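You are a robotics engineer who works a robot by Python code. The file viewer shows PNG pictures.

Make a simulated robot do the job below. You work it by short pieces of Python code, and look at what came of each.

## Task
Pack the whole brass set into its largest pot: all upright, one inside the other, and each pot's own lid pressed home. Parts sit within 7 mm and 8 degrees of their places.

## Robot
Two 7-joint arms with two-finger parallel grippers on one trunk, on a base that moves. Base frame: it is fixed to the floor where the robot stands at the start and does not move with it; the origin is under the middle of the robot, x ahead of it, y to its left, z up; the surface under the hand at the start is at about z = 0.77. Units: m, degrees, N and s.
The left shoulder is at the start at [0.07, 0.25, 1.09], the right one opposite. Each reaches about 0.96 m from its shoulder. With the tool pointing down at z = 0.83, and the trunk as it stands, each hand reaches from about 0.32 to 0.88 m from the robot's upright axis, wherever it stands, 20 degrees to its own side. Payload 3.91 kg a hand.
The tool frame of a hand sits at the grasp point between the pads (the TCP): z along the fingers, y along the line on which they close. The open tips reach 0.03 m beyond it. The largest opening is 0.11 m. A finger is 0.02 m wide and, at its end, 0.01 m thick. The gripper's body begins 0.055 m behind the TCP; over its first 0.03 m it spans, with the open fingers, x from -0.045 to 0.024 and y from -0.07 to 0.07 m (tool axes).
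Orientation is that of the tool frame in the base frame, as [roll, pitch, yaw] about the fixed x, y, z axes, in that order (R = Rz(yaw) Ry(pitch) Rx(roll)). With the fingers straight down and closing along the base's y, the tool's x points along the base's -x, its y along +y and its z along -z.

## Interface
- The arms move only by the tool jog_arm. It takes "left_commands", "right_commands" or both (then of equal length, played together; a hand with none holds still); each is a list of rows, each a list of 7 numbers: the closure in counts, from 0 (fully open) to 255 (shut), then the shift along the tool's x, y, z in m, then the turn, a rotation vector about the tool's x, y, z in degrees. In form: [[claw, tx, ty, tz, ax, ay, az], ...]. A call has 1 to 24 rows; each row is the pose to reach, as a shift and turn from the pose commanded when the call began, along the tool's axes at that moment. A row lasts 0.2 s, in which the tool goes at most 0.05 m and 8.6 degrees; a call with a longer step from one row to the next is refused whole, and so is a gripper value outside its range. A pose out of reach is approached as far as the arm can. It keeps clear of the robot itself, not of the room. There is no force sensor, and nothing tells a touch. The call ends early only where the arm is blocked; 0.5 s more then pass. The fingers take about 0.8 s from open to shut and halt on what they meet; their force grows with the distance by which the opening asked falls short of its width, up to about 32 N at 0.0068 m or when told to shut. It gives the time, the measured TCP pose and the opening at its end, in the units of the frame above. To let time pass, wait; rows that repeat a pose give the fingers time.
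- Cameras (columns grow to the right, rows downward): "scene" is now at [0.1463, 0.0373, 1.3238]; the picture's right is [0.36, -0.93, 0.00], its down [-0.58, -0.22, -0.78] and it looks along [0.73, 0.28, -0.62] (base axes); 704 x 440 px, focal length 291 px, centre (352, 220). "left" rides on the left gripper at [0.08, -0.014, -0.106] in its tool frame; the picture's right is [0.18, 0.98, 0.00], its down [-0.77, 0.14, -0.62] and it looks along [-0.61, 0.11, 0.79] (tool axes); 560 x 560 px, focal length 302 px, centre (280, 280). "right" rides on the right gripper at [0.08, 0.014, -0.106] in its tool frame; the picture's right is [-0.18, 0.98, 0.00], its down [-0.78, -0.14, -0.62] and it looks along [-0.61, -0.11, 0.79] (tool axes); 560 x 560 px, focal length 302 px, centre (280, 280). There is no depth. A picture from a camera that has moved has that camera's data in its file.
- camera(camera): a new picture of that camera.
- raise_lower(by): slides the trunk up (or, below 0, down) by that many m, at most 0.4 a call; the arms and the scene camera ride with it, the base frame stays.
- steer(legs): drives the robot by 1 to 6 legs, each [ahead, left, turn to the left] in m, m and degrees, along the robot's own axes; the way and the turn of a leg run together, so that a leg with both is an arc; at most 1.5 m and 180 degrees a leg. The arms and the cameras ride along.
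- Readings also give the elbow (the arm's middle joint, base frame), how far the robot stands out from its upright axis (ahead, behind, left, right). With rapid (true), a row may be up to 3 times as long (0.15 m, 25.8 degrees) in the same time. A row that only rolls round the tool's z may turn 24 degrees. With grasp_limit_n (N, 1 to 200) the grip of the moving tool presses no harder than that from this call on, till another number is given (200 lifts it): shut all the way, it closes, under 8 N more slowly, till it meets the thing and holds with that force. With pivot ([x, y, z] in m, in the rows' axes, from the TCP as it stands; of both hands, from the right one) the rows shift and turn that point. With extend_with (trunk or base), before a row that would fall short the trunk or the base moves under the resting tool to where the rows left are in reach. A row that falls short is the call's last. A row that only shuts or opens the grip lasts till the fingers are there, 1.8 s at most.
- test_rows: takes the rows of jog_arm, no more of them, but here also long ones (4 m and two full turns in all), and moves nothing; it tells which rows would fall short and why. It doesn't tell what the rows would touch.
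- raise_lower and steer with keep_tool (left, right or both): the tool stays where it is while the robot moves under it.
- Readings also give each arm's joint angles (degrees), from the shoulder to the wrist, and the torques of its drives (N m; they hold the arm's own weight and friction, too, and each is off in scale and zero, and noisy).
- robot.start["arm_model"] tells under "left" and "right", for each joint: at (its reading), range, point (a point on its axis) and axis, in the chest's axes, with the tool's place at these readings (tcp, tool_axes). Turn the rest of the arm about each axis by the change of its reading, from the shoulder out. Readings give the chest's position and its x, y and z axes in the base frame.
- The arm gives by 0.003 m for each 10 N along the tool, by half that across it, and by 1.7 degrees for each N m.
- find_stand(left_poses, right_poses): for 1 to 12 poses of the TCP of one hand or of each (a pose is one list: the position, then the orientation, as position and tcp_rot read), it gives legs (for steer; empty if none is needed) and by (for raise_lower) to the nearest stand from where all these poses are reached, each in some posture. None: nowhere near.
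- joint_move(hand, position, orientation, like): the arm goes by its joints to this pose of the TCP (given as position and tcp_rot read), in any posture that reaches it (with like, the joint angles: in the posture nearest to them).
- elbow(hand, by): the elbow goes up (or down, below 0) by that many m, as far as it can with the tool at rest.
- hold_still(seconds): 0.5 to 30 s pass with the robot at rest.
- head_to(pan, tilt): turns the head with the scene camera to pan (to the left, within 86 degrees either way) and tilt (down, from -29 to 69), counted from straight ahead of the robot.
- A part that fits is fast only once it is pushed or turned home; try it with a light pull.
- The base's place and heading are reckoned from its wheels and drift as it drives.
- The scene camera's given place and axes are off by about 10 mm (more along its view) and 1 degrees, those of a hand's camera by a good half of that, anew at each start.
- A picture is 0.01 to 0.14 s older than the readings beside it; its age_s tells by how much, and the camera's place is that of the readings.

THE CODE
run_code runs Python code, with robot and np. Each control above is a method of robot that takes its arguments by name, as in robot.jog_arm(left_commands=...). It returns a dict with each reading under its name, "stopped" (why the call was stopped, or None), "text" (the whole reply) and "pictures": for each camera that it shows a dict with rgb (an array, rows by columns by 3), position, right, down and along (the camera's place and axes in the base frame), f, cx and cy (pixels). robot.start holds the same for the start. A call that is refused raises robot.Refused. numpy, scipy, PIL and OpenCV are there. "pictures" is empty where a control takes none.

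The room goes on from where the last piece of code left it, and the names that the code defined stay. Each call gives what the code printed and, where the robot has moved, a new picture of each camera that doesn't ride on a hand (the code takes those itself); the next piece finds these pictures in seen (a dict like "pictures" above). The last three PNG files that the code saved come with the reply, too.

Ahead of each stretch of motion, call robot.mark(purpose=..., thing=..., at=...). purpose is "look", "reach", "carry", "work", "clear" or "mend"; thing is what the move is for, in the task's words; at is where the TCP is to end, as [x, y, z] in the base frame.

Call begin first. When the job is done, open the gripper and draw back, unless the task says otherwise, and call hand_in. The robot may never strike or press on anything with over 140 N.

Request:
begin()

```text
The code runs in /workdir/runs/start0.
t: 0.0
left_position: [0.4774, 0.5275, 1.1669]
left_tcp_rot: [180.0, -0.2, 180.0]
left_width: 0.1103
left_joint angles: [-7.2, 119.8, 20.9, 93.6, 120.6, -99.0, 13.5]
left_joint torques: [11.23, 18.11, 7.98, -3.99, 0.05, -0.01, -0.06]
left_elbow: [0.115, 0.5911, 1.2949]
right_position: [0.5765, 0.0383, 1.0842]
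right_tcp_rot: [-179.8, -0.1, -180.0]
right_width: 0.1099
right_joint angles: [96.7, 8.6, -70.6, 81.9, -86.1, 111.0, -104.8]
right_joint torques: [27.91, 0.12, 8.5, -1.94, -0.02, -0.06, 0.04]
right_elbow: [0.4657, -0.2919, 1.1421]
trunk travel left (down, up): [-0.525, 0.415]
robot x, y, heading: [0.0026, -0.002, -0.1]
stands out: [0.625, 0.29, 0.675, 0.366]
chest position: [0.0039, 0.0016, 1.0899]
chest axes: [[1.0, 0.0, -0.0035], [0.0, 1.0, -0.0018], [0.0035, 0.0018, 1.0]]
head pan, tilt: [20.8, 38.2]
at 0 s; pictures: scene
```

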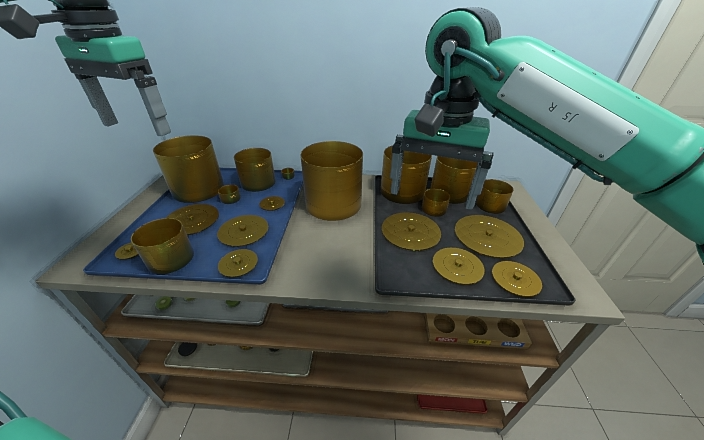

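```python
import numpy as np, cv2, json
from PIL import Image
print(robot.start.keys())
print(robot.start['arm_model'])
P={}
for c in ['scene','left','right']:
    r=robot.camera(camera=c)
    p=r['pictures'][c]
    P[c]=p
    print(c,{k:v for k,v in p.items() if k!='rgb'})
def save(name,rgb,s=1,box=None):
    im=Image.fromarray(rgb.astype(np.uint8))
    if box: im=im.crop(box)
    im=im.resize((int(im.width*s),int(im.height*s)),Image.BICUBIC)
    im.save(name)
save('a.png',P['scene']['rgb'],3,(60,110,600,330))
save('b.png',P['left']['rgb'],2)
save('c.png',P['right']['rgb'],2)
P0=P
print(r['text'])
```

```text
dict_keys(['stopped', 'text', 't', 'left_position', 'left_tcp_rot', 'left_width', 'left_joint angles', 'left_joint torques', 'left_elbow', 'right_position', 'right_tcp_rot', 'right_width', 'right_joint angles', 'right_joint torques', 'right_elbow', 'trunk travel left (down, up)', 'robot x, y, heading', 'stands out', 'chest position', 'chest axes', 'head pan, tilt', 'pictures', 'arm_model'])
{'left': {'at': [-7.2, 119.83, 20.85, 93.56, 120.61, -98.97, 13.54], 'range': [[-66.0, 170.0], [-23.0, 147.0], [-147.0, 147.0], [2.0, 144.0], [-164.0, 164.0], [-115.0, 115.0], [-172.0, 172.0]], 'point': [[0.0661, 0.1724, 0.0009], [0.0661, 0.248, 0.001], [0.0734, 0.352, 0.0605], [0.1097, 0.5911, 0.203], [0.2257, 0.5808, 0.2322], [0.4671, 0.5228, 0.2728], [0.4674, 0.5229, 0.2178]], 'axis': [[0.0, -1.0, -0.0018], [0.9926, 0.0002, -0.1218], [-0.0606, -0.8666, -0.4953], [0.2545, 0.4664, -0.8472], [-0.9595, 0.2309, -0.1612], [-0.2332, -0.9724, -0.0044], [-0.0062, -0.003, 1.0]], 'slides': [False, False, False, False, False, False, False], 'tcp': [0.4683, 0.5233, 0.0828], 'tool_axes': [[-1.0, -0.0009, -0.0062], [-0.0009, 1.0, 0.003], [0.0062, 0.003, -1.0]]}, 'right': {'at': [96.66, 8.61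, -70.59, 81.93, -86.15, 110.97, -104.85], 'range': [[-66.0, 170.0], [-23.0, 147.0], [-147.0, 147.0], [2.0, 144.0], [-164.0, 164.0], [-115.0, 115.0], [-172.0, 172.0]], 'point': [[0.0661, -0.1764, 0.0002], [0.0661, -0.252, 0.0001], [0.1839, -0.27, 0.0142], [0.4608, -0.2933, 0.0542], [0.508, -0.1921, 0.0984], [0.5677, 0.0347, 0.1894], [0.568, 0.0349, 0.1344]], 'axis': [[0.0, -1.0, -0.0018], [0.1195, 0.0018, -0.9928], [0.9817, -0.1499, 0.1178], [-0.162, -0.3304, 0.9298], [0.2371, 0.9016, 0.3617], [-0.9666, 0.2563, -0.0052], [0.0061, 0.0027, -1.0]], 'slides': [False, False, False, False, False, False, False], 'tcp': [0.5689, 0.0352, -0.0006], 'tool_axes': [[-1.0, 0.0001, -0.0061], [0.0001, 1.0, 0.0027], [0.0061, 0.0027, -1.0]]}}
scene {'position': array([0.1463, 0.0373, 1.3238]), 'right': array([ 3.554e-01, -9.347e-01,  5.000e-04]), 'down': array([-0.5809, -0.2213, -0.7833]), 'along': array([ 0.7323,  0.2781, -0.6216]), 'f': 291.2, 'cx': 352.0, 'cy': 220.0, 'age_s': 0.022}
left {'position': array([0.3961, 0.5138, 1.2724]), 'right': array([-0.1801,  0.9836, -0.0026]), 'down': array([0.775 , 0.1435, 0.6154]), 'along': array([ 0.6057,  0.1089, -0.7881]), 'f': 301.8, 'cx': 280.0, 'cy': 280.0, 'age_s': 0.04}
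right {'position': array([0.4971, 0.0545, 1.1909]), 'right': array([ 0.1795,  0.9838, -0.0015]), 'down': array([ 0.7757, -0.1405,  0.6151]), 'along': array([ 0.6049, -0.1115, -0.7884]), 'f': 301.8, 'cx': 280.0, 'cy': 280.0, 'age_s': 0.045}
taken
at 0 s; pictures: a.png, b.png, c.png
```

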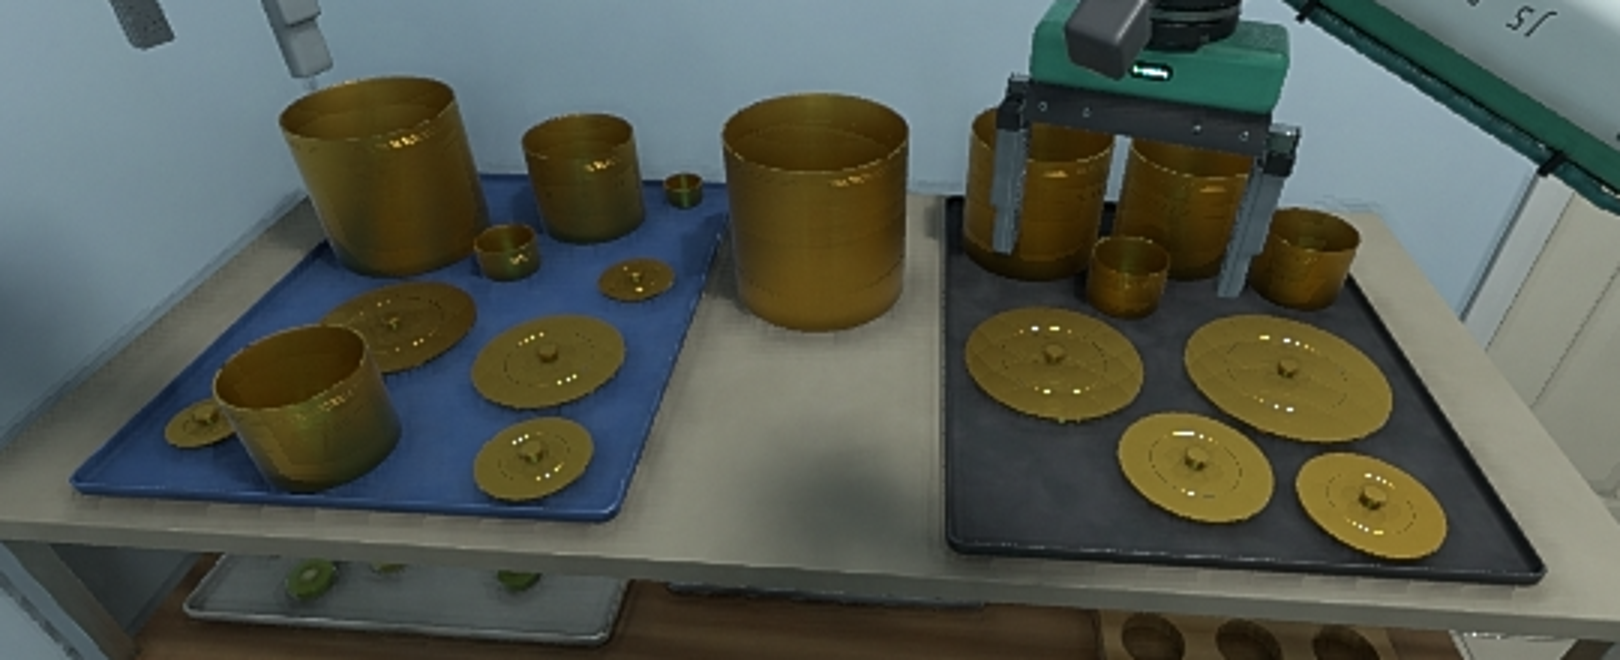

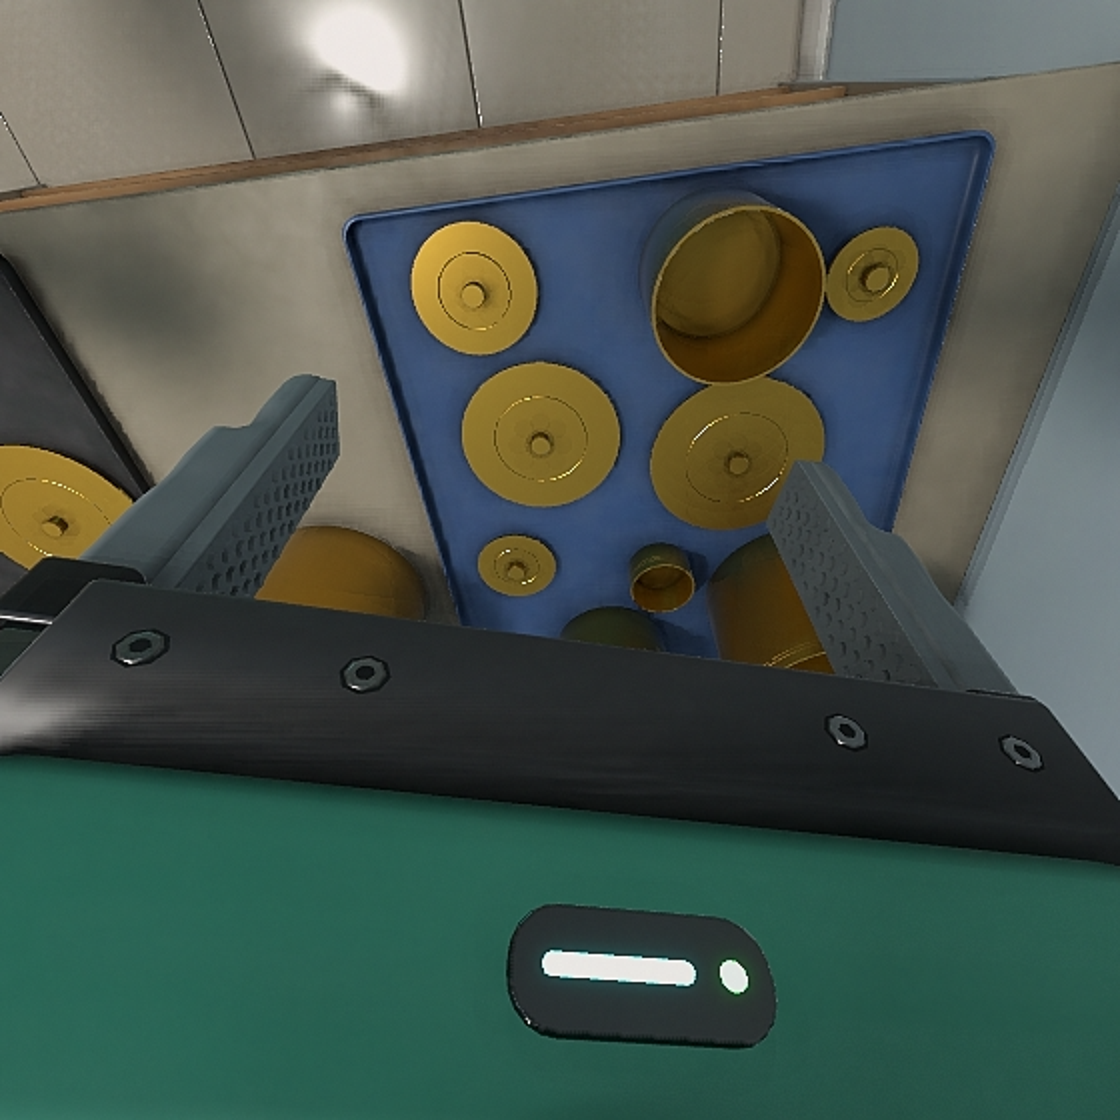

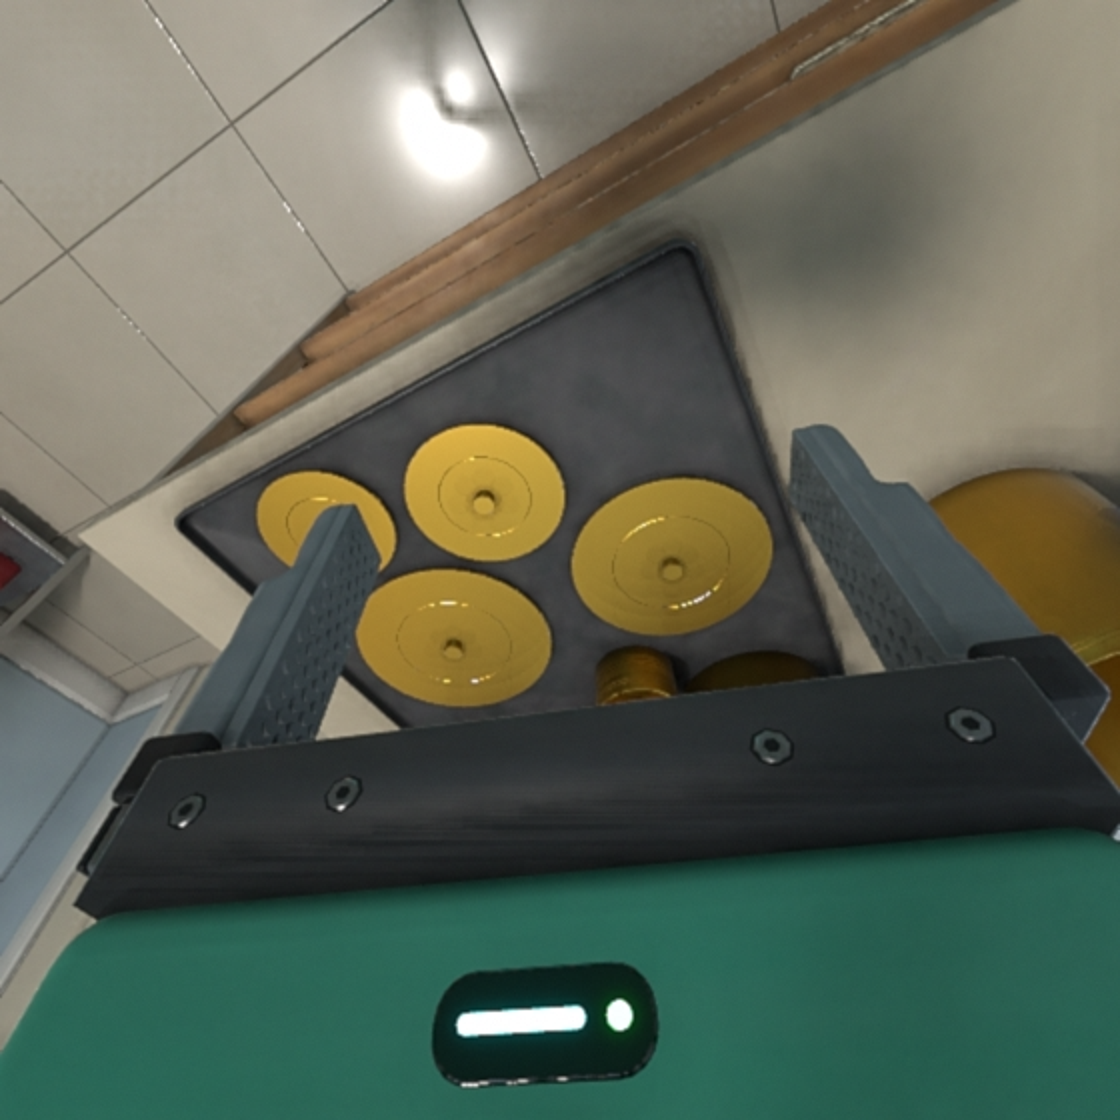

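```python
def grid(name,rgb,box,s,step=10,gamma=1.0):
    x0,y0,x1,y1=box
    a=rgb[y0:y1,x0:x1].astype(np.float32)/255
    a=(a**gamma*255).astype(np.uint8)
    im=cv2.resize(a,None,fx=s,fy=s,interpolation=cv2.INTER_CUBIC)
    for x in range((x0//step+1)*step,x1,step):
        X=int((x-x0+0.5)*s); cv2.line(im,(X,0),(X,8),(255,255,255),1); cv2.putText(im,str(x),(X-12,20),cv2.FONT_HERSHEY_SIMPLEX,0.4,(255,255,255),1)
    for y in range((y0//step+1)*step,y1,step):
        Y=int((y-y0+0.5)*s); cv2.line(im,(0,Y),(8,Y),(255,255,255),1); cv2.putText(im,str(y),(10,Y+4),cv2.FONT_HERSHEY_SIMPLEX,0.4,(255,255,255),1)
    Image.fromarray(im).save(name)
# average several scene frames to cut the grain
def avgpic(c,n=6):
    ps=[robot.camera(camera=c)['pictures'][c] for i in range(n)]
    p=dict(ps[-1]); p['rgb']=np.mean([q['rgb'].astype(np.float32) for q in ps],axis=0).round().astype(np.uint8)
    return p
S0=avgpic('scene'); L0=avgpic('left'); R0=avgpic('right')
print(np.abs(S0['rgb'].astype(int)-P0['scene']['rgb']).mean())
grid('a.png',S0['rgb'],(100,125,310,290),7,gamma=0.7)
grid('b.png',S0['rgb'],(280,125,550,305),6,gamma=0.7)
grid('c.png',L0['rgb'],(190,85,480,340),5,gamma=0.8)
```

```text
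0.6200359418044077
at 0 s; pictures: a.png, b.png, c.png
```

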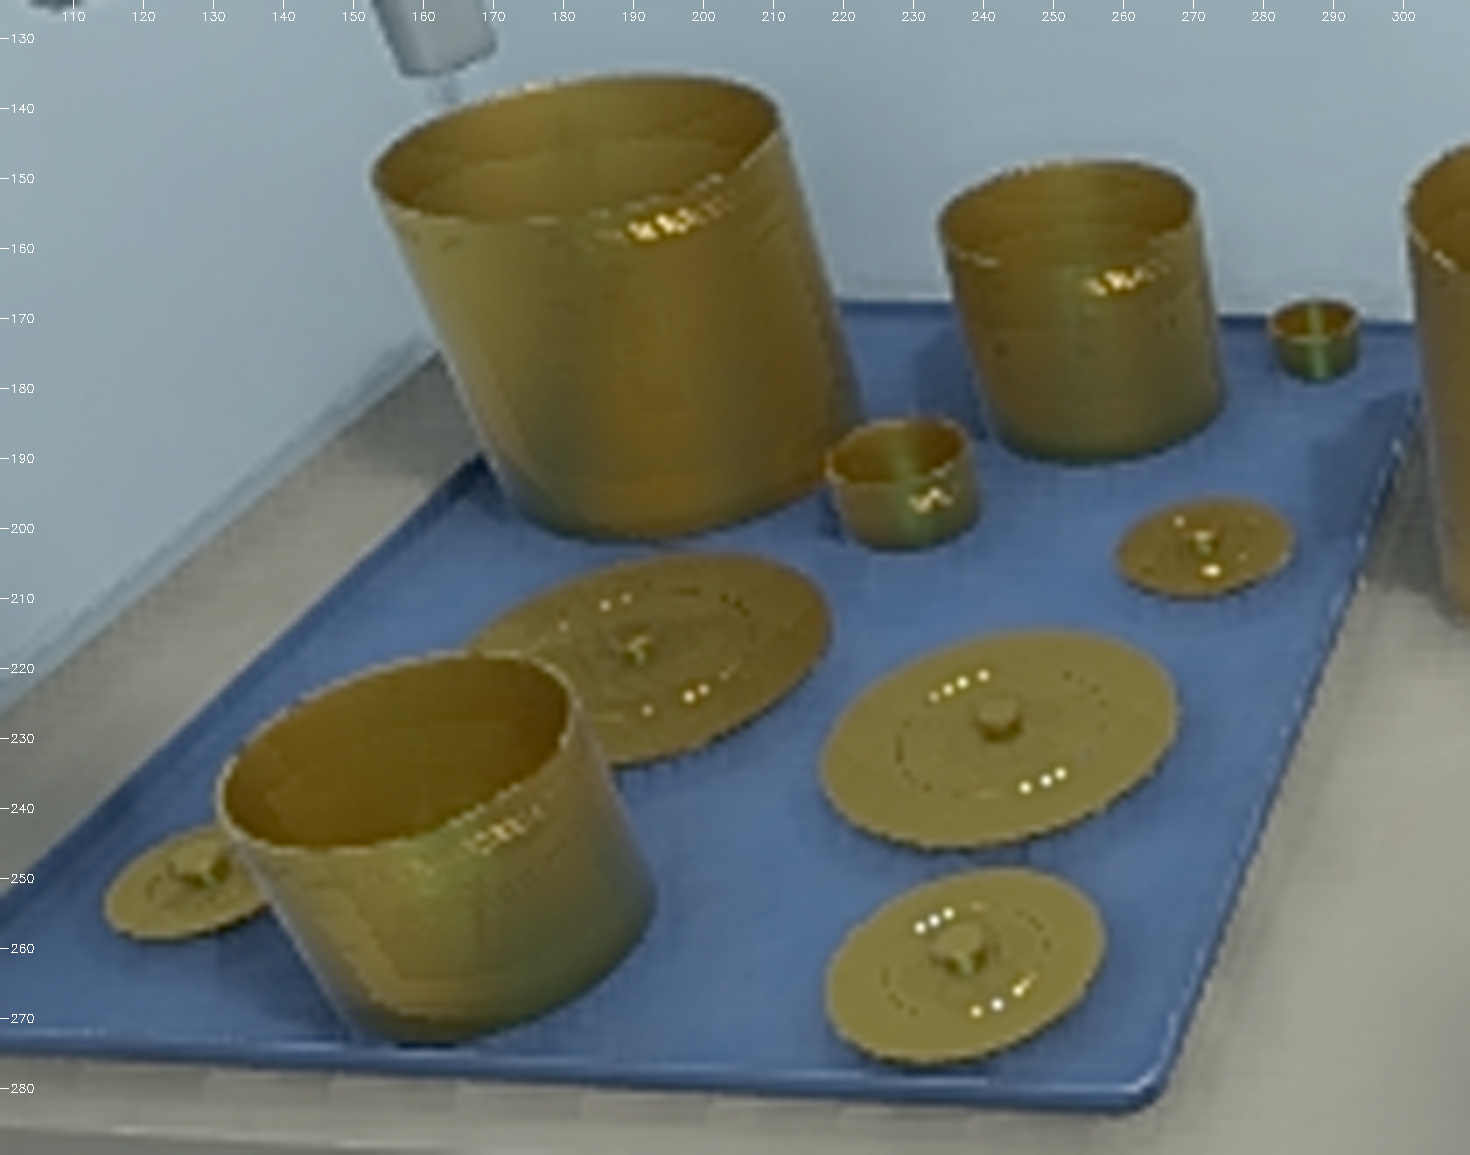

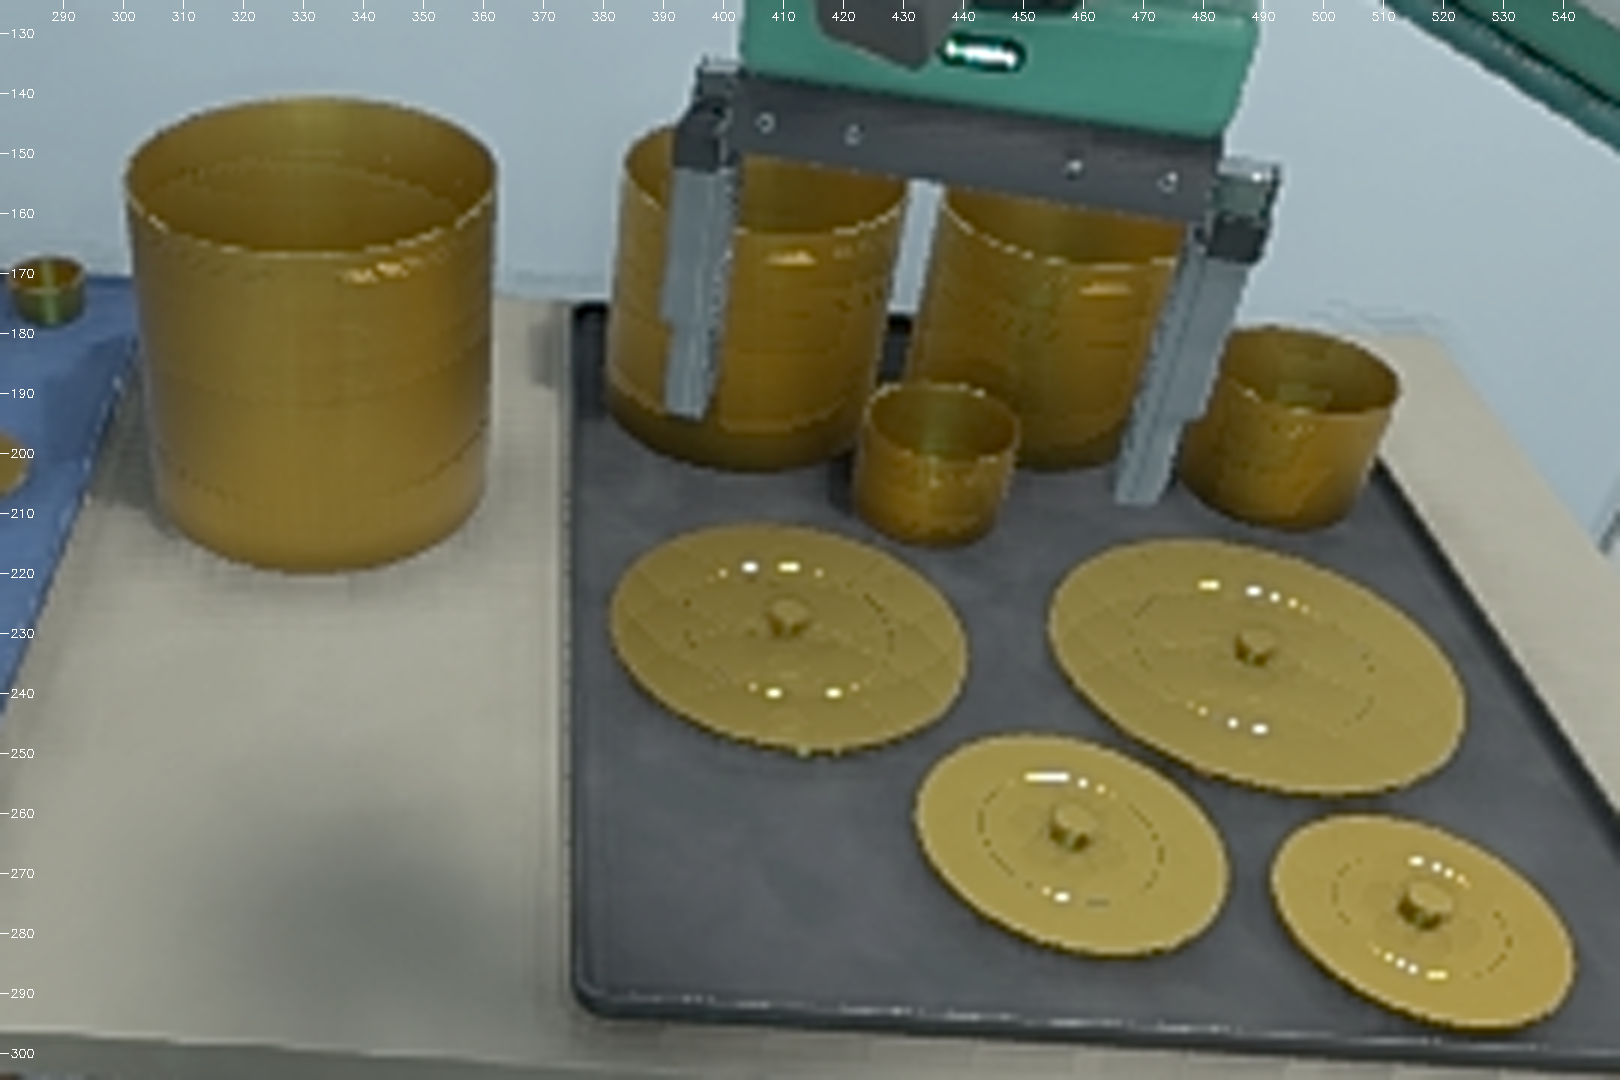

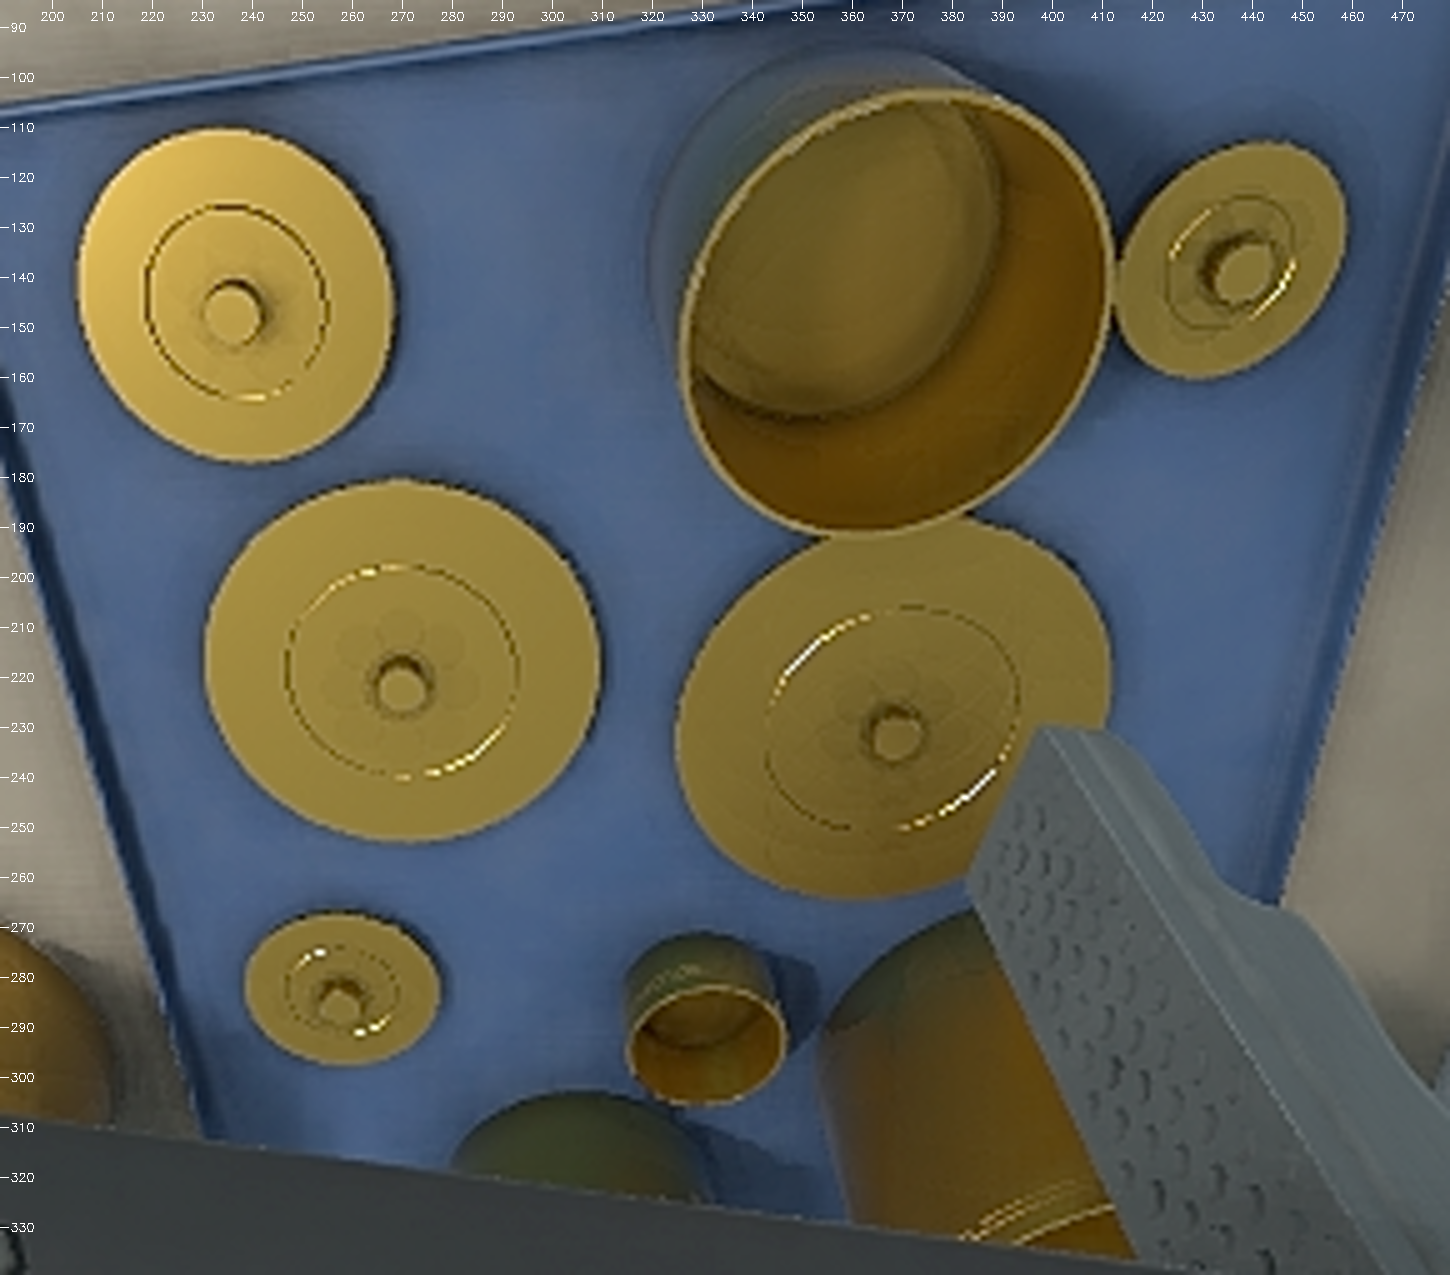

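```python
from scipy.optimize import least_squares
from scipy.spatial.transform import Rotation as Rot
from scipy.ndimage import map_coordinates, gaussian_filter
def camR(c):
    M=np.array([c['right'],c['down'],c['along']],float).T
    U,_,Vt=np.linalg.svd(M); return U@Vt
def proj(c,X):
    X=np.atleast_2d(X); q=(X-c['position'])@camR(c)
    return np.c_[c['cx']-0.5+c['f']*q[:,0]/q[:,2], c['cy']-0.5+c['f']*q[:,1]/q[:,2]]
def ray(c,uv):
    uv=np.atleast_2d(uv).astype(float)
    d=np.c_[(uv[:,0]+0.5-c['cx'])/c['f'],(uv[:,1]+0.5-c['cy'])/c['f'],np.ones(len(uv))]@camR(c).T
    return d/np.linalg.norm(d,axis=1)[:,None]
def onz(c,uv,z):
    d=ray(c,uv); t=(z-c['position'][2])/d[:,2]
    return c['position']+d*t[:,None]
def circ(x,y,z,r,n=90,a0=0,a1=2*np.pi):
    a=np.linspace(a0,a1,n,endpoint=False); return np.c_[x+r*np.cos(a),y+r*np.sin(a),np.full(n,z)]
def fitc(pts):
    A=np.c_[2*pts[:,0],2*pts[:,1],np.ones(len(pts))]; b=(pts[:,:2]**2).sum(1)
    s=np.linalg.lstsq(A,b,rcond=None)[0]; return s[0],s[1],np.sqrt(s[2]+s[0]**2+s[1]**2)
def z2p(pts,box,s): return np.array(pts,float)/s+np.array(box[:2])-0.5
A=((100,125),7); B=((280,125),6); C=((190,85),5)
lidpts={
 'La':(A,[(826,1000),(930,1063),(1104,940),(1000,867),(870,918),(1050,1020)]),
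 'Lb':(A,[(820,770),(950,848),(1180,715),(1050,630),(900,668),(1110,800)]),
 'Lc':(A,[(480,640),(720,553),(831,625),(740,722),(620,768),(580,580)]),
 'Ld':(A,[(1117,555),(1215,498),(1293,540),(1190,598)]),
 'Le':(A,[(104,910),(150,938),(262,902),(200,828),(135,862)]),
 'Lf':(B,[(610,625),(760,523),(968,655),(820,755),(680,715),(900,562)]),
 'Lg':(B,[(1048,625),(1190,538),(1466,705),(1330,795),(1150,740),(1370,590)]),
 'Lh':(B,[(915,810),(1030,734),(1229,875),(1115,955),(980,905),(1170,780)]),
 'Li':(B,[(1271,875),(1360,814),(1576,960),(1490,1027),(1340,975),(1500,860)])}
for k,(Z,pts) in lidpts.items():
    print(k,np.round(fitc(onz(S0,z2p(pts,*Z),0.78)),4))
lidL={'La':[(77,280),(225,127),(395,310),(250,463)],'Lb':[(204,665),(400,479),(601,665),(405,843)],'Lc':[(675,745),(865,899),(1112,680),(1030,542),(740,598)],'Ld':[(244,990),(340,912),(440,990),(345,1066)],'Le':[(1262,141),(1347,215),(1195,379),(1118,300)]}
for k,pts in lidL.items(): print('left',k,np.round(fitc(onz(L0,z2p(pts,*C),0.78)),4))
lidR={'Lf':[(571,565),(683,477),(773,545),(660,635)],'Lg':[(356,625),(445,569),(552,643),(463,706)],'Lh':[(404,485),(472,424),(565,497),(497,561)],'Li':[(257,512),(310,471),(396,540),(280,558)]}
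for k,pts in lidR.items(): print('right',k,np.round(fitc(onz(R0,z2p(pts,(0,0),2),0.78)),4))
potpts={
 'Pa':(A,[(371,180),(520,221),(700,185),(779,112),(660,73),(480,105)],[(530,520),(640,543),(760,518),(820,485)]),
 'Pb':(A,[(938,225),(1030,266),(1150,245),(1197,200),(1100,160),(1000,180)],[(1000,445),(1080,463),(1170,448),(1222,405)]),
 'Pc':(A,[(1270,322),(1310,341),(1358,318),(1318,299)],[(1280,368),(1315,381),(1352,368)]),
 'Pd':(A,[(827,465),(880,485),(968,440),(915,418)],[(848,535),(895,549),(950,537),(979,505)]),
 'Pe':(A,[(217,795),(330,850),(500,800),(573,705),(480,651),(320,692)],[(365,1020),(440,1042),(560,1005),(652,905)]),
 'Pf':(B,[(124,185),(305,255),(498,175),(315,96),(200,236),(420,234)],[(170,505),(315,573),(470,505),(230,552),(400,552)]),
 'Pg':(B,[(622,178),(665,130),(770,233),(870,222),(905,195),(655,208)],[(612,410),(680,455),(760,471),(840,455)]),
 'Ph':(B,[(942,205),(1000,245),(1100,265),(1170,260)],[(1020,464),(1060,470),(1115,462),(920,400)]),
 'Pi':(B,[(862,420),(940,458),(1019,428),(940,382)],[(858,510),(930,547),(995,520)]),
 'Pj':(B,[(1280,327),(1398,385),(1325,413),(1228,385),(1230,335),(1360,347)],[(1180,470),(1230,515),(1290,529),(1355,505)])}
pots={}
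for k,(Z,rim,base) in potpts.items():
    rim=z2p(rim,*Z); base=z2p(base,*Z); z0=0.770 if k=='Pf' else 0.773
    def f(p):
        a=onz(S0,rim,z0+p[3]); b=onz(S0,base,z0)
        return np.r_[np.hypot(a[:,0]-p[0],a[:,1]-p[1])-p[2],np.hypot(b[:,0]-p[0],b[:,1]-p[1])-p[2]]
    b=onz(S0,base,z0).mean(0)
    s=least_squares(f,[b[0]+0.04,b[1],0.05,0.1]); pots[k]=s.x
    print(k,np.round(s.x,4),'D',round(2*s.x[2],4),np.round(np.abs(s.fun).max(),4))
```

```text
La [0.523  0.4896 0.048 ]
Lb [0.634  0.5582 0.0699]
Lc [0.621  0.7353 0.0761]
Ld [0.7776 0.5537 0.0401]
Le [0.4559 0.7874 0.0324]
Lf [0.8046 0.105  0.0845]
Lg [ 0.8648 -0.104   0.0909]
Lh [ 0.7144 -0.0341  0.0623]
Li [ 0.7206 -0.1688  0.055 ]
left La [0.5295 0.4703 0.0486]
left Lb [0.6437 0.5406 0.0711]
left Lc [0.6309 0.7193 0.0781]
left Ld [0.7916 0.5391 0.041 ]
left Le [0.4637 0.765  0.0332]
right Lf [0.8339 0.0902 0.0866]
right Lg [ 0.8961 -0.1224  0.0939]
right Lh [ 0.7399 -0.0514  0.064 ]
right Li [ 0.7471 -0.1883  0.0562]
Pa [0.7678 0.8452 0.0817 0.1624] D 0.1633 0.0037
Pb [0.8796 0.6777 0.0589 0.1072] D 0.1178 0.0028
Pc [0.9575 0.6003 0.0226 0.0234] D 0.0453 0.0012
Pd [0.76   0.706  0.0304 0.035 ] D 0.0607 0.002
Pe [0.4785 0.6672 0.0534 0.0907] D 0.1069 0.0015
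Pf [0.8603 0.3716 0.0873 0.1792] D 0.1746 0.0038
Pg [1.008  0.1763 0.0732 0.1415] D 0.1464 0.0038
Ph [1.0648 0.0174 0.0677 0.1236] D 0.1355 0.0051
Pi [0.9418 0.0597 0.0378 0.0534] D 0.0755 0.0029
Pj [ 1.0297 -0.1105  0.0442  0.0698] D 0.0885 0.0033
at 0 s; pictures: none, as the robot has not moved
```

```python
grid('a.png',S0['rgb'],(0,0,704,440),2,step=50,gamma=0.8)
for n,uv,z in [('FL',(37,281),.77),('FR',(623,318),.77),('BL',(162,175),.77),('BR',(517,180),.77),('blue FL',(84,270),.78),('blue FR',(264,280),.78),('gray FL',(376,291),.78),('gray FR',(574,301),.78),('gray BL',(375,175),.78),('blue BR',(303,171),.78),('wall floor 1',(165,402),0),('wall floor 2',(135,438),0),('leg R',(503,433),0)]:
    print(n,np.round(onz(S0,uv,z),3))
for n,uv,z in [('left cam table edge',(0,105),.77),('..',(559,31),.77),('side',(559,110),.77),('side',(478,300),.77),('wallfloor',(412,20),0)]:
    print(n,np.round(onz(L0,uv,z),3))
print(robot.start['text'])
import inspect
print([m for m in dir(robot) if not m.startswith('_')])
```

```text
FL [[0.305 0.91  0.77 ]]
FR [[ 0.688 -0.38   0.77 ]]
BL [[0.797 1.052 0.77 ]]
BR [[ 1.236 -0.203  0.77 ]]
blue FL [[0.365 0.825 0.78 ]]
blue FR [[0.496 0.393 0.78 ]]
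gray FL [[0.56  0.134 0.78 ]]
gray FR [[ 0.691 -0.285  0.78 ]]
gray BL [[1.067 0.294 0.78 ]]
blue BR [[0.999 0.558 0.78 ]]
wall floor 1 [[0.314 0.915 0.   ]]
wall floor 2 [[0.182 0.92  0.   ]]
leg R [[ 0.69  -0.373  0.   ]]
left cam table edge [[0.539 0.124 0.77 ]]
.. [[0.319 0.863 0.77 ]]
side [[0.398 0.929 0.77 ]]
side [[0.759 1.028 0.77 ]]
wallfloor [[0.261 0.917 0.   ]]
t: 0.0
left_position: [0.4774, 0.5275, 1.1669]
left_tcp_rot: [180.0, -0.2, 180.0]
left_width: 0.1103
left_joint angles: [-7.2, 119.8, 20.9, 93.6, 120.6, -99.0, 13.5]
left_joint torques: [11.23, 18.11, 7.98, -3.99, 0.05, -0.01, -0.06]
left_elbow: [0.115, 0.5911, 1.2949]
right_position: [0.5765, 0.0383, 1.0842]
right_tcp_rot: [-179.8, -0.1, -180.0]
right_width: 0.1099
right_joint angles: [96.7, 8.6, -70.6, 81.9, -86.1, 111.0, -104.8]
right_joint torques: [27.91, 0.12, 8.5, -1.94, -0.02, -0.06, 0.04]
right_elbow: [0.4657, -0.2919, 1.1421]
trunk travel left (down, up): [-0.525, 0.415]
robot x, y, heading: [0.0026, -0.002, -0.1]
stands out: [0.625, 0.29, 0.675, 0.366]
chest position: [0.0039, 0.0016, 1.0899]
chest axes: [[1.0, 0.0, -0.0035], [0.0, 1.0, -0.0018], [0.0035, 0.0018, 1.0]]
head pan, tilt: [20.8, 38.2]
['Refused', 'start']
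at 0 s; pictures: a.png
```

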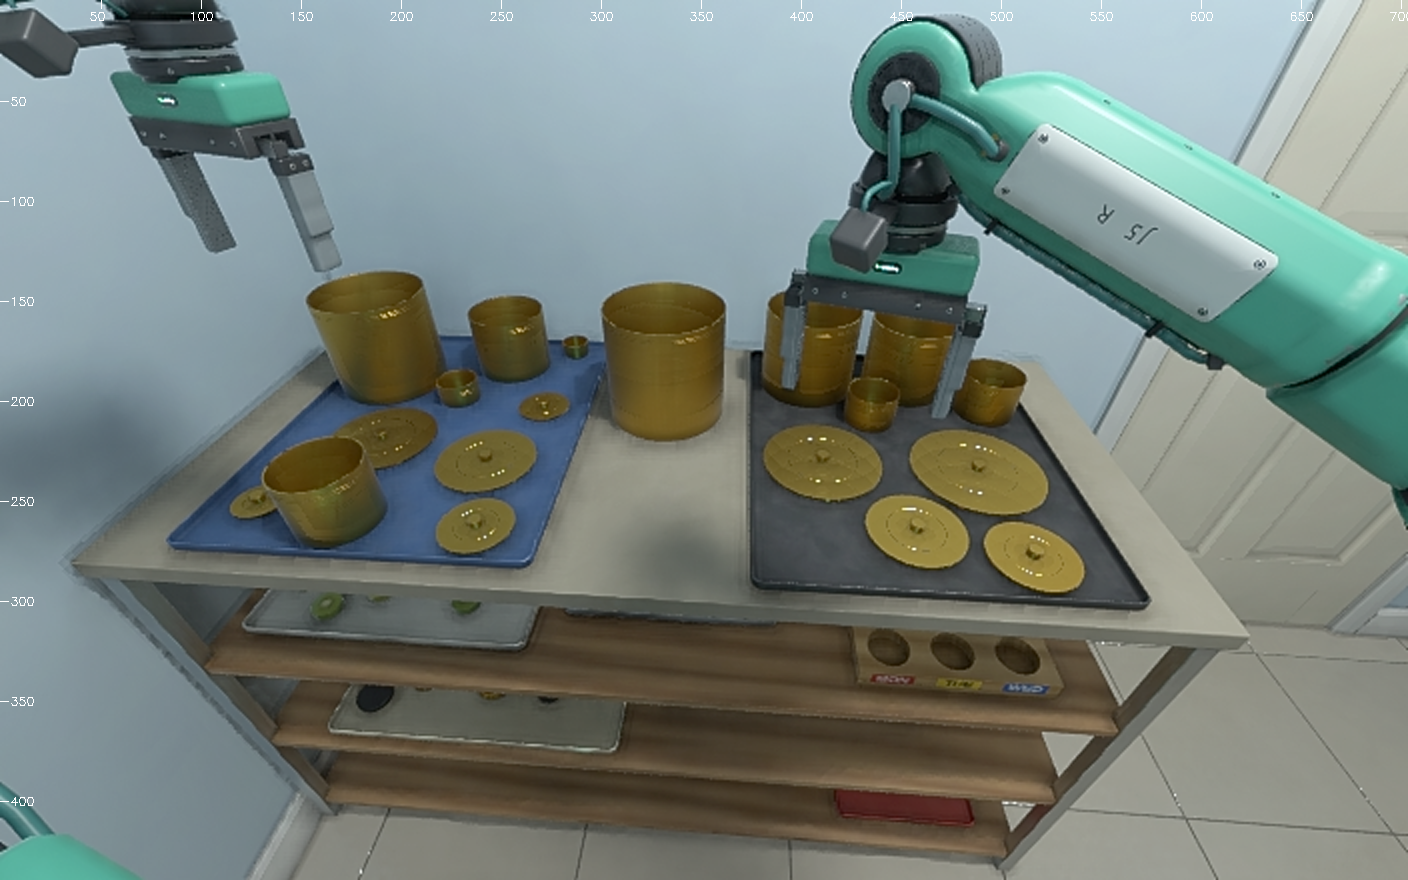

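```python
def chan(rgb,mode):
    a=rgb.astype(np.float32)
    if mode=='R': return a[...,0]
    if mode=='Y': return 0.5*(a[...,0]+a[...,1])-a[...,2]
    if mode=='L': return a.mean(2)
    if mode=='RG': return 0.5*(a[...,0]+a[...,1])
def edgepts(c,rgb,cir,w=3,mode='R',kind='edge',n=120,thr=4,sig=0.6,mask=None):
    x,y,z,r=cir
    X=circ(x,y,z,r,n); p=proj(c,X); p2=proj(c,circ(x,y,z,r*1.01,n))
    t=np.roll(p,-1,0)-np.roll(p,1,0); nr=np.c_[t[:,1],-t[:,0]]; nr/=np.linalg.norm(nr,axis=1)[:,None]
    nr*=np.sign(((p2-p)*nr).sum(1))[:,None]
    I=gaussian_filter(chan(rgb,mode),sig)
    s=np.arange(-w-1.5,w+1.51,0.1)
    out=[]
    H,W=I.shape
    for i in range(n):
        q=p[i]+s[:,None]*nr[i]
        if q.min()<1 or q[:,0].max()>W-2 or q[:,1].max()>H-2: continue
        if mask is not None and mask[q[:,1].round().astype(int),q[:,0].round().astype(int)].any(): continue
        v=map_coordinates(I,[q[:,1],q[:,0]],order=3,prefilter=False)
        if kind=='edge': g=v[10:-20]-v[20:-10]
        elif kind=='rise': g=-(v[10:-20]-v[20:-10])
        elif kind=='abs': g=np.abs(v[10:-20]-v[20:-10])
        elif kind=='ridge': g=v[15:-15]-np.maximum(v[:-30],v[30:])*0.5-0.25*(v[:-30]+v[30:])
        k=np.argmax(g)
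        if g[k]<thr or k==0 or k==len(g)-1: continue
        out.append(p[i]+s[15+k]*nr[i])
    return np.array(out).reshape(-1,2)
def cres(c,uv,cir):
    x,y,z,r=cir
    def e(u): a=onz(c,u,z); return np.hypot(a[:,0]-x,a[:,1]-y)-r
    e0=e(uv); gx=(e(uv+[.2,0])-e0)/.2; gy=(e(uv+[0,.2])-e0)/.2
    return e0/np.hypot(gx,gy)
def refine(c,rgb,cir,ws=(4,2,1.5),fixr=False,tol=0.6,**kw):
    cir=np.array(cir,float)
    for w in ws:
        uv=edgepts(c,rgb,cir,w,**kw)
        if len(uv)<8: return cir,uv,9
        f=(lambda p: cres(c,uv,(p[0],p[1],cir[2],cir[3]))) if fixr else (lambda p: cres(c,uv,(p[0],p[1],cir[2],p[2])))
        s=least_squares(f,cir[[0,1]] if fixr else cir[[0,1,3]],loss='cauchy',f_scale=0.4,x_scale=0.001)
        cir[:2]=s.x[:2]
        if not fixr: cir[3]=s.x[2]
    ok=np.abs(s.fun)<tol
    return cir,uv[ok],float(np.sqrt((s.fun[ok]**2).mean()))
def draw(name,rgb,c,cirs=(),pts=(),box=None,s=3,gamma=0.8):
    if box is None: box=(0,0,rgb.shape[1],rgb.shape[0])
    x0,y0,x1,y1=[int(v) for v in box]; x0=max(x0,0); y0=max(y0,0)
    a=((rgb[y0:y1,x0:x1].astype(np.float32)/255)**gamma*255).astype(np.uint8)
    im=cv2.resize(a,None,fx=s,fy=s,interpolation=cv2.INTER_CUBIC)
    for ci in cirs:
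        X=circ(*ci,n=60)
        if (((X-c['position'])@camR(c))[:,2]<0.01).any(): continue
        for u in (proj(c,X)-[x0,y0]+0.5)*s: cv2.circle(im,(int(u[0]),int(u[1])),1,(255,0,0),-1)
    for uv in pts:
        for u in (np.atleast_2d(uv)-[x0,y0]+0.5)*s: cv2.circle(im,(int(u[0]),int(u[1])),1,(0,255,255),-1)
    if name: Image.fromarray(im).save(name)
    return im
OBS=[]  # (view name, circle id, uv)
VIEW={'S0':('scene',S0,0),'L0':('left',L0,0),'R0':('right',R0,0)}
ini={}
for k,(Z,pts) in lidpts.items(): ini[('S0',k)]=fitc(onz(S0,z2p(pts,*Z),0.78))
for k,pts in lidL.items(): ini[('L0',k)]=fitc(onz(L0,z2p(pts,*C),0.78))
for k,pts in lidR.items(): ini[('R0',k)]=fitc(onz(R0,z2p(pts,(0,0),2),0.78))
for (v,k),(x,y,r) in ini.items():
    c=VIEW[v][1]
    ci,uv,e=refine(c,c['rgb'],(x,y,0.78,r),ws=(2,1.5),thr=8)
    OBS.append((v,k,uv)); print(v,k,np.round(ci,4),len(uv),round(e,2))
draw('a.png',S0['rgb'],S0,pts=[o[2] for o in OBS if o[0]=='S0'],box=(60,110,600,330))
draw('b.png',L0['rgb'],L0,pts=[o[2] for o in OBS if o[0]=='L0'],box=(150,50,520,340))
draw('c.png',R0['rgb'],R0,pts=[o[2] for o in OBS if o[0]=='R0'],box=(60,100,460,380))
```

```text
S0 La [0.5229 0.49   0.78   0.048 ] 120 0.18
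S0 Lb [0.6349 0.559  0.78   0.0702] 118 0.21
S0 Lc [0.6209 0.7389 0.78   0.0779] 40 0.2
S0 Ld [0.7793 0.5528 0.78   0.0387] 66 0.26
S0 Le [0.4572 0.7871 0.78   0.0334] 74 0.13
S0 Lf [0.8055 0.1053 0.78   0.0837] 118 0.26
S0 Lg [ 0.8636 -0.1037  0.78    0.0909] 119 0.27
S0 Lh [ 0.7136 -0.0338  0.78    0.0621] 120 0.19
S0 Li [ 0.7199 -0.1687  0.78    0.0546] 120 0.17
L0 La [0.5297 0.4701 0.78   0.0482] 120 0.09
L0 Lb [0.644  0.5405 0.78   0.0707] 120 0.13
L0 Lc [0.6311 0.7196 0.78   0.0782] 94 0.15
L0 Ld [0.792  0.5392 0.78   0.0405] 120 0.12
L0 Le [0.4638 0.7646 0.78   0.0331] 113 0.12
R0 Lf [0.8348 0.0902 0.78   0.0861] 120 0.1
R0 Lg [ 0.8969 -0.1229  0.78    0.0938] 113 0.12
R0 Lh [ 0.7402 -0.0514  0.78    0.0637] 120 0.09
R0 Li [ 0.7477 -0.1887  0.78    0.0562] 93 0.13
at 0 s; pictures: a.png, b.png, c.png
```

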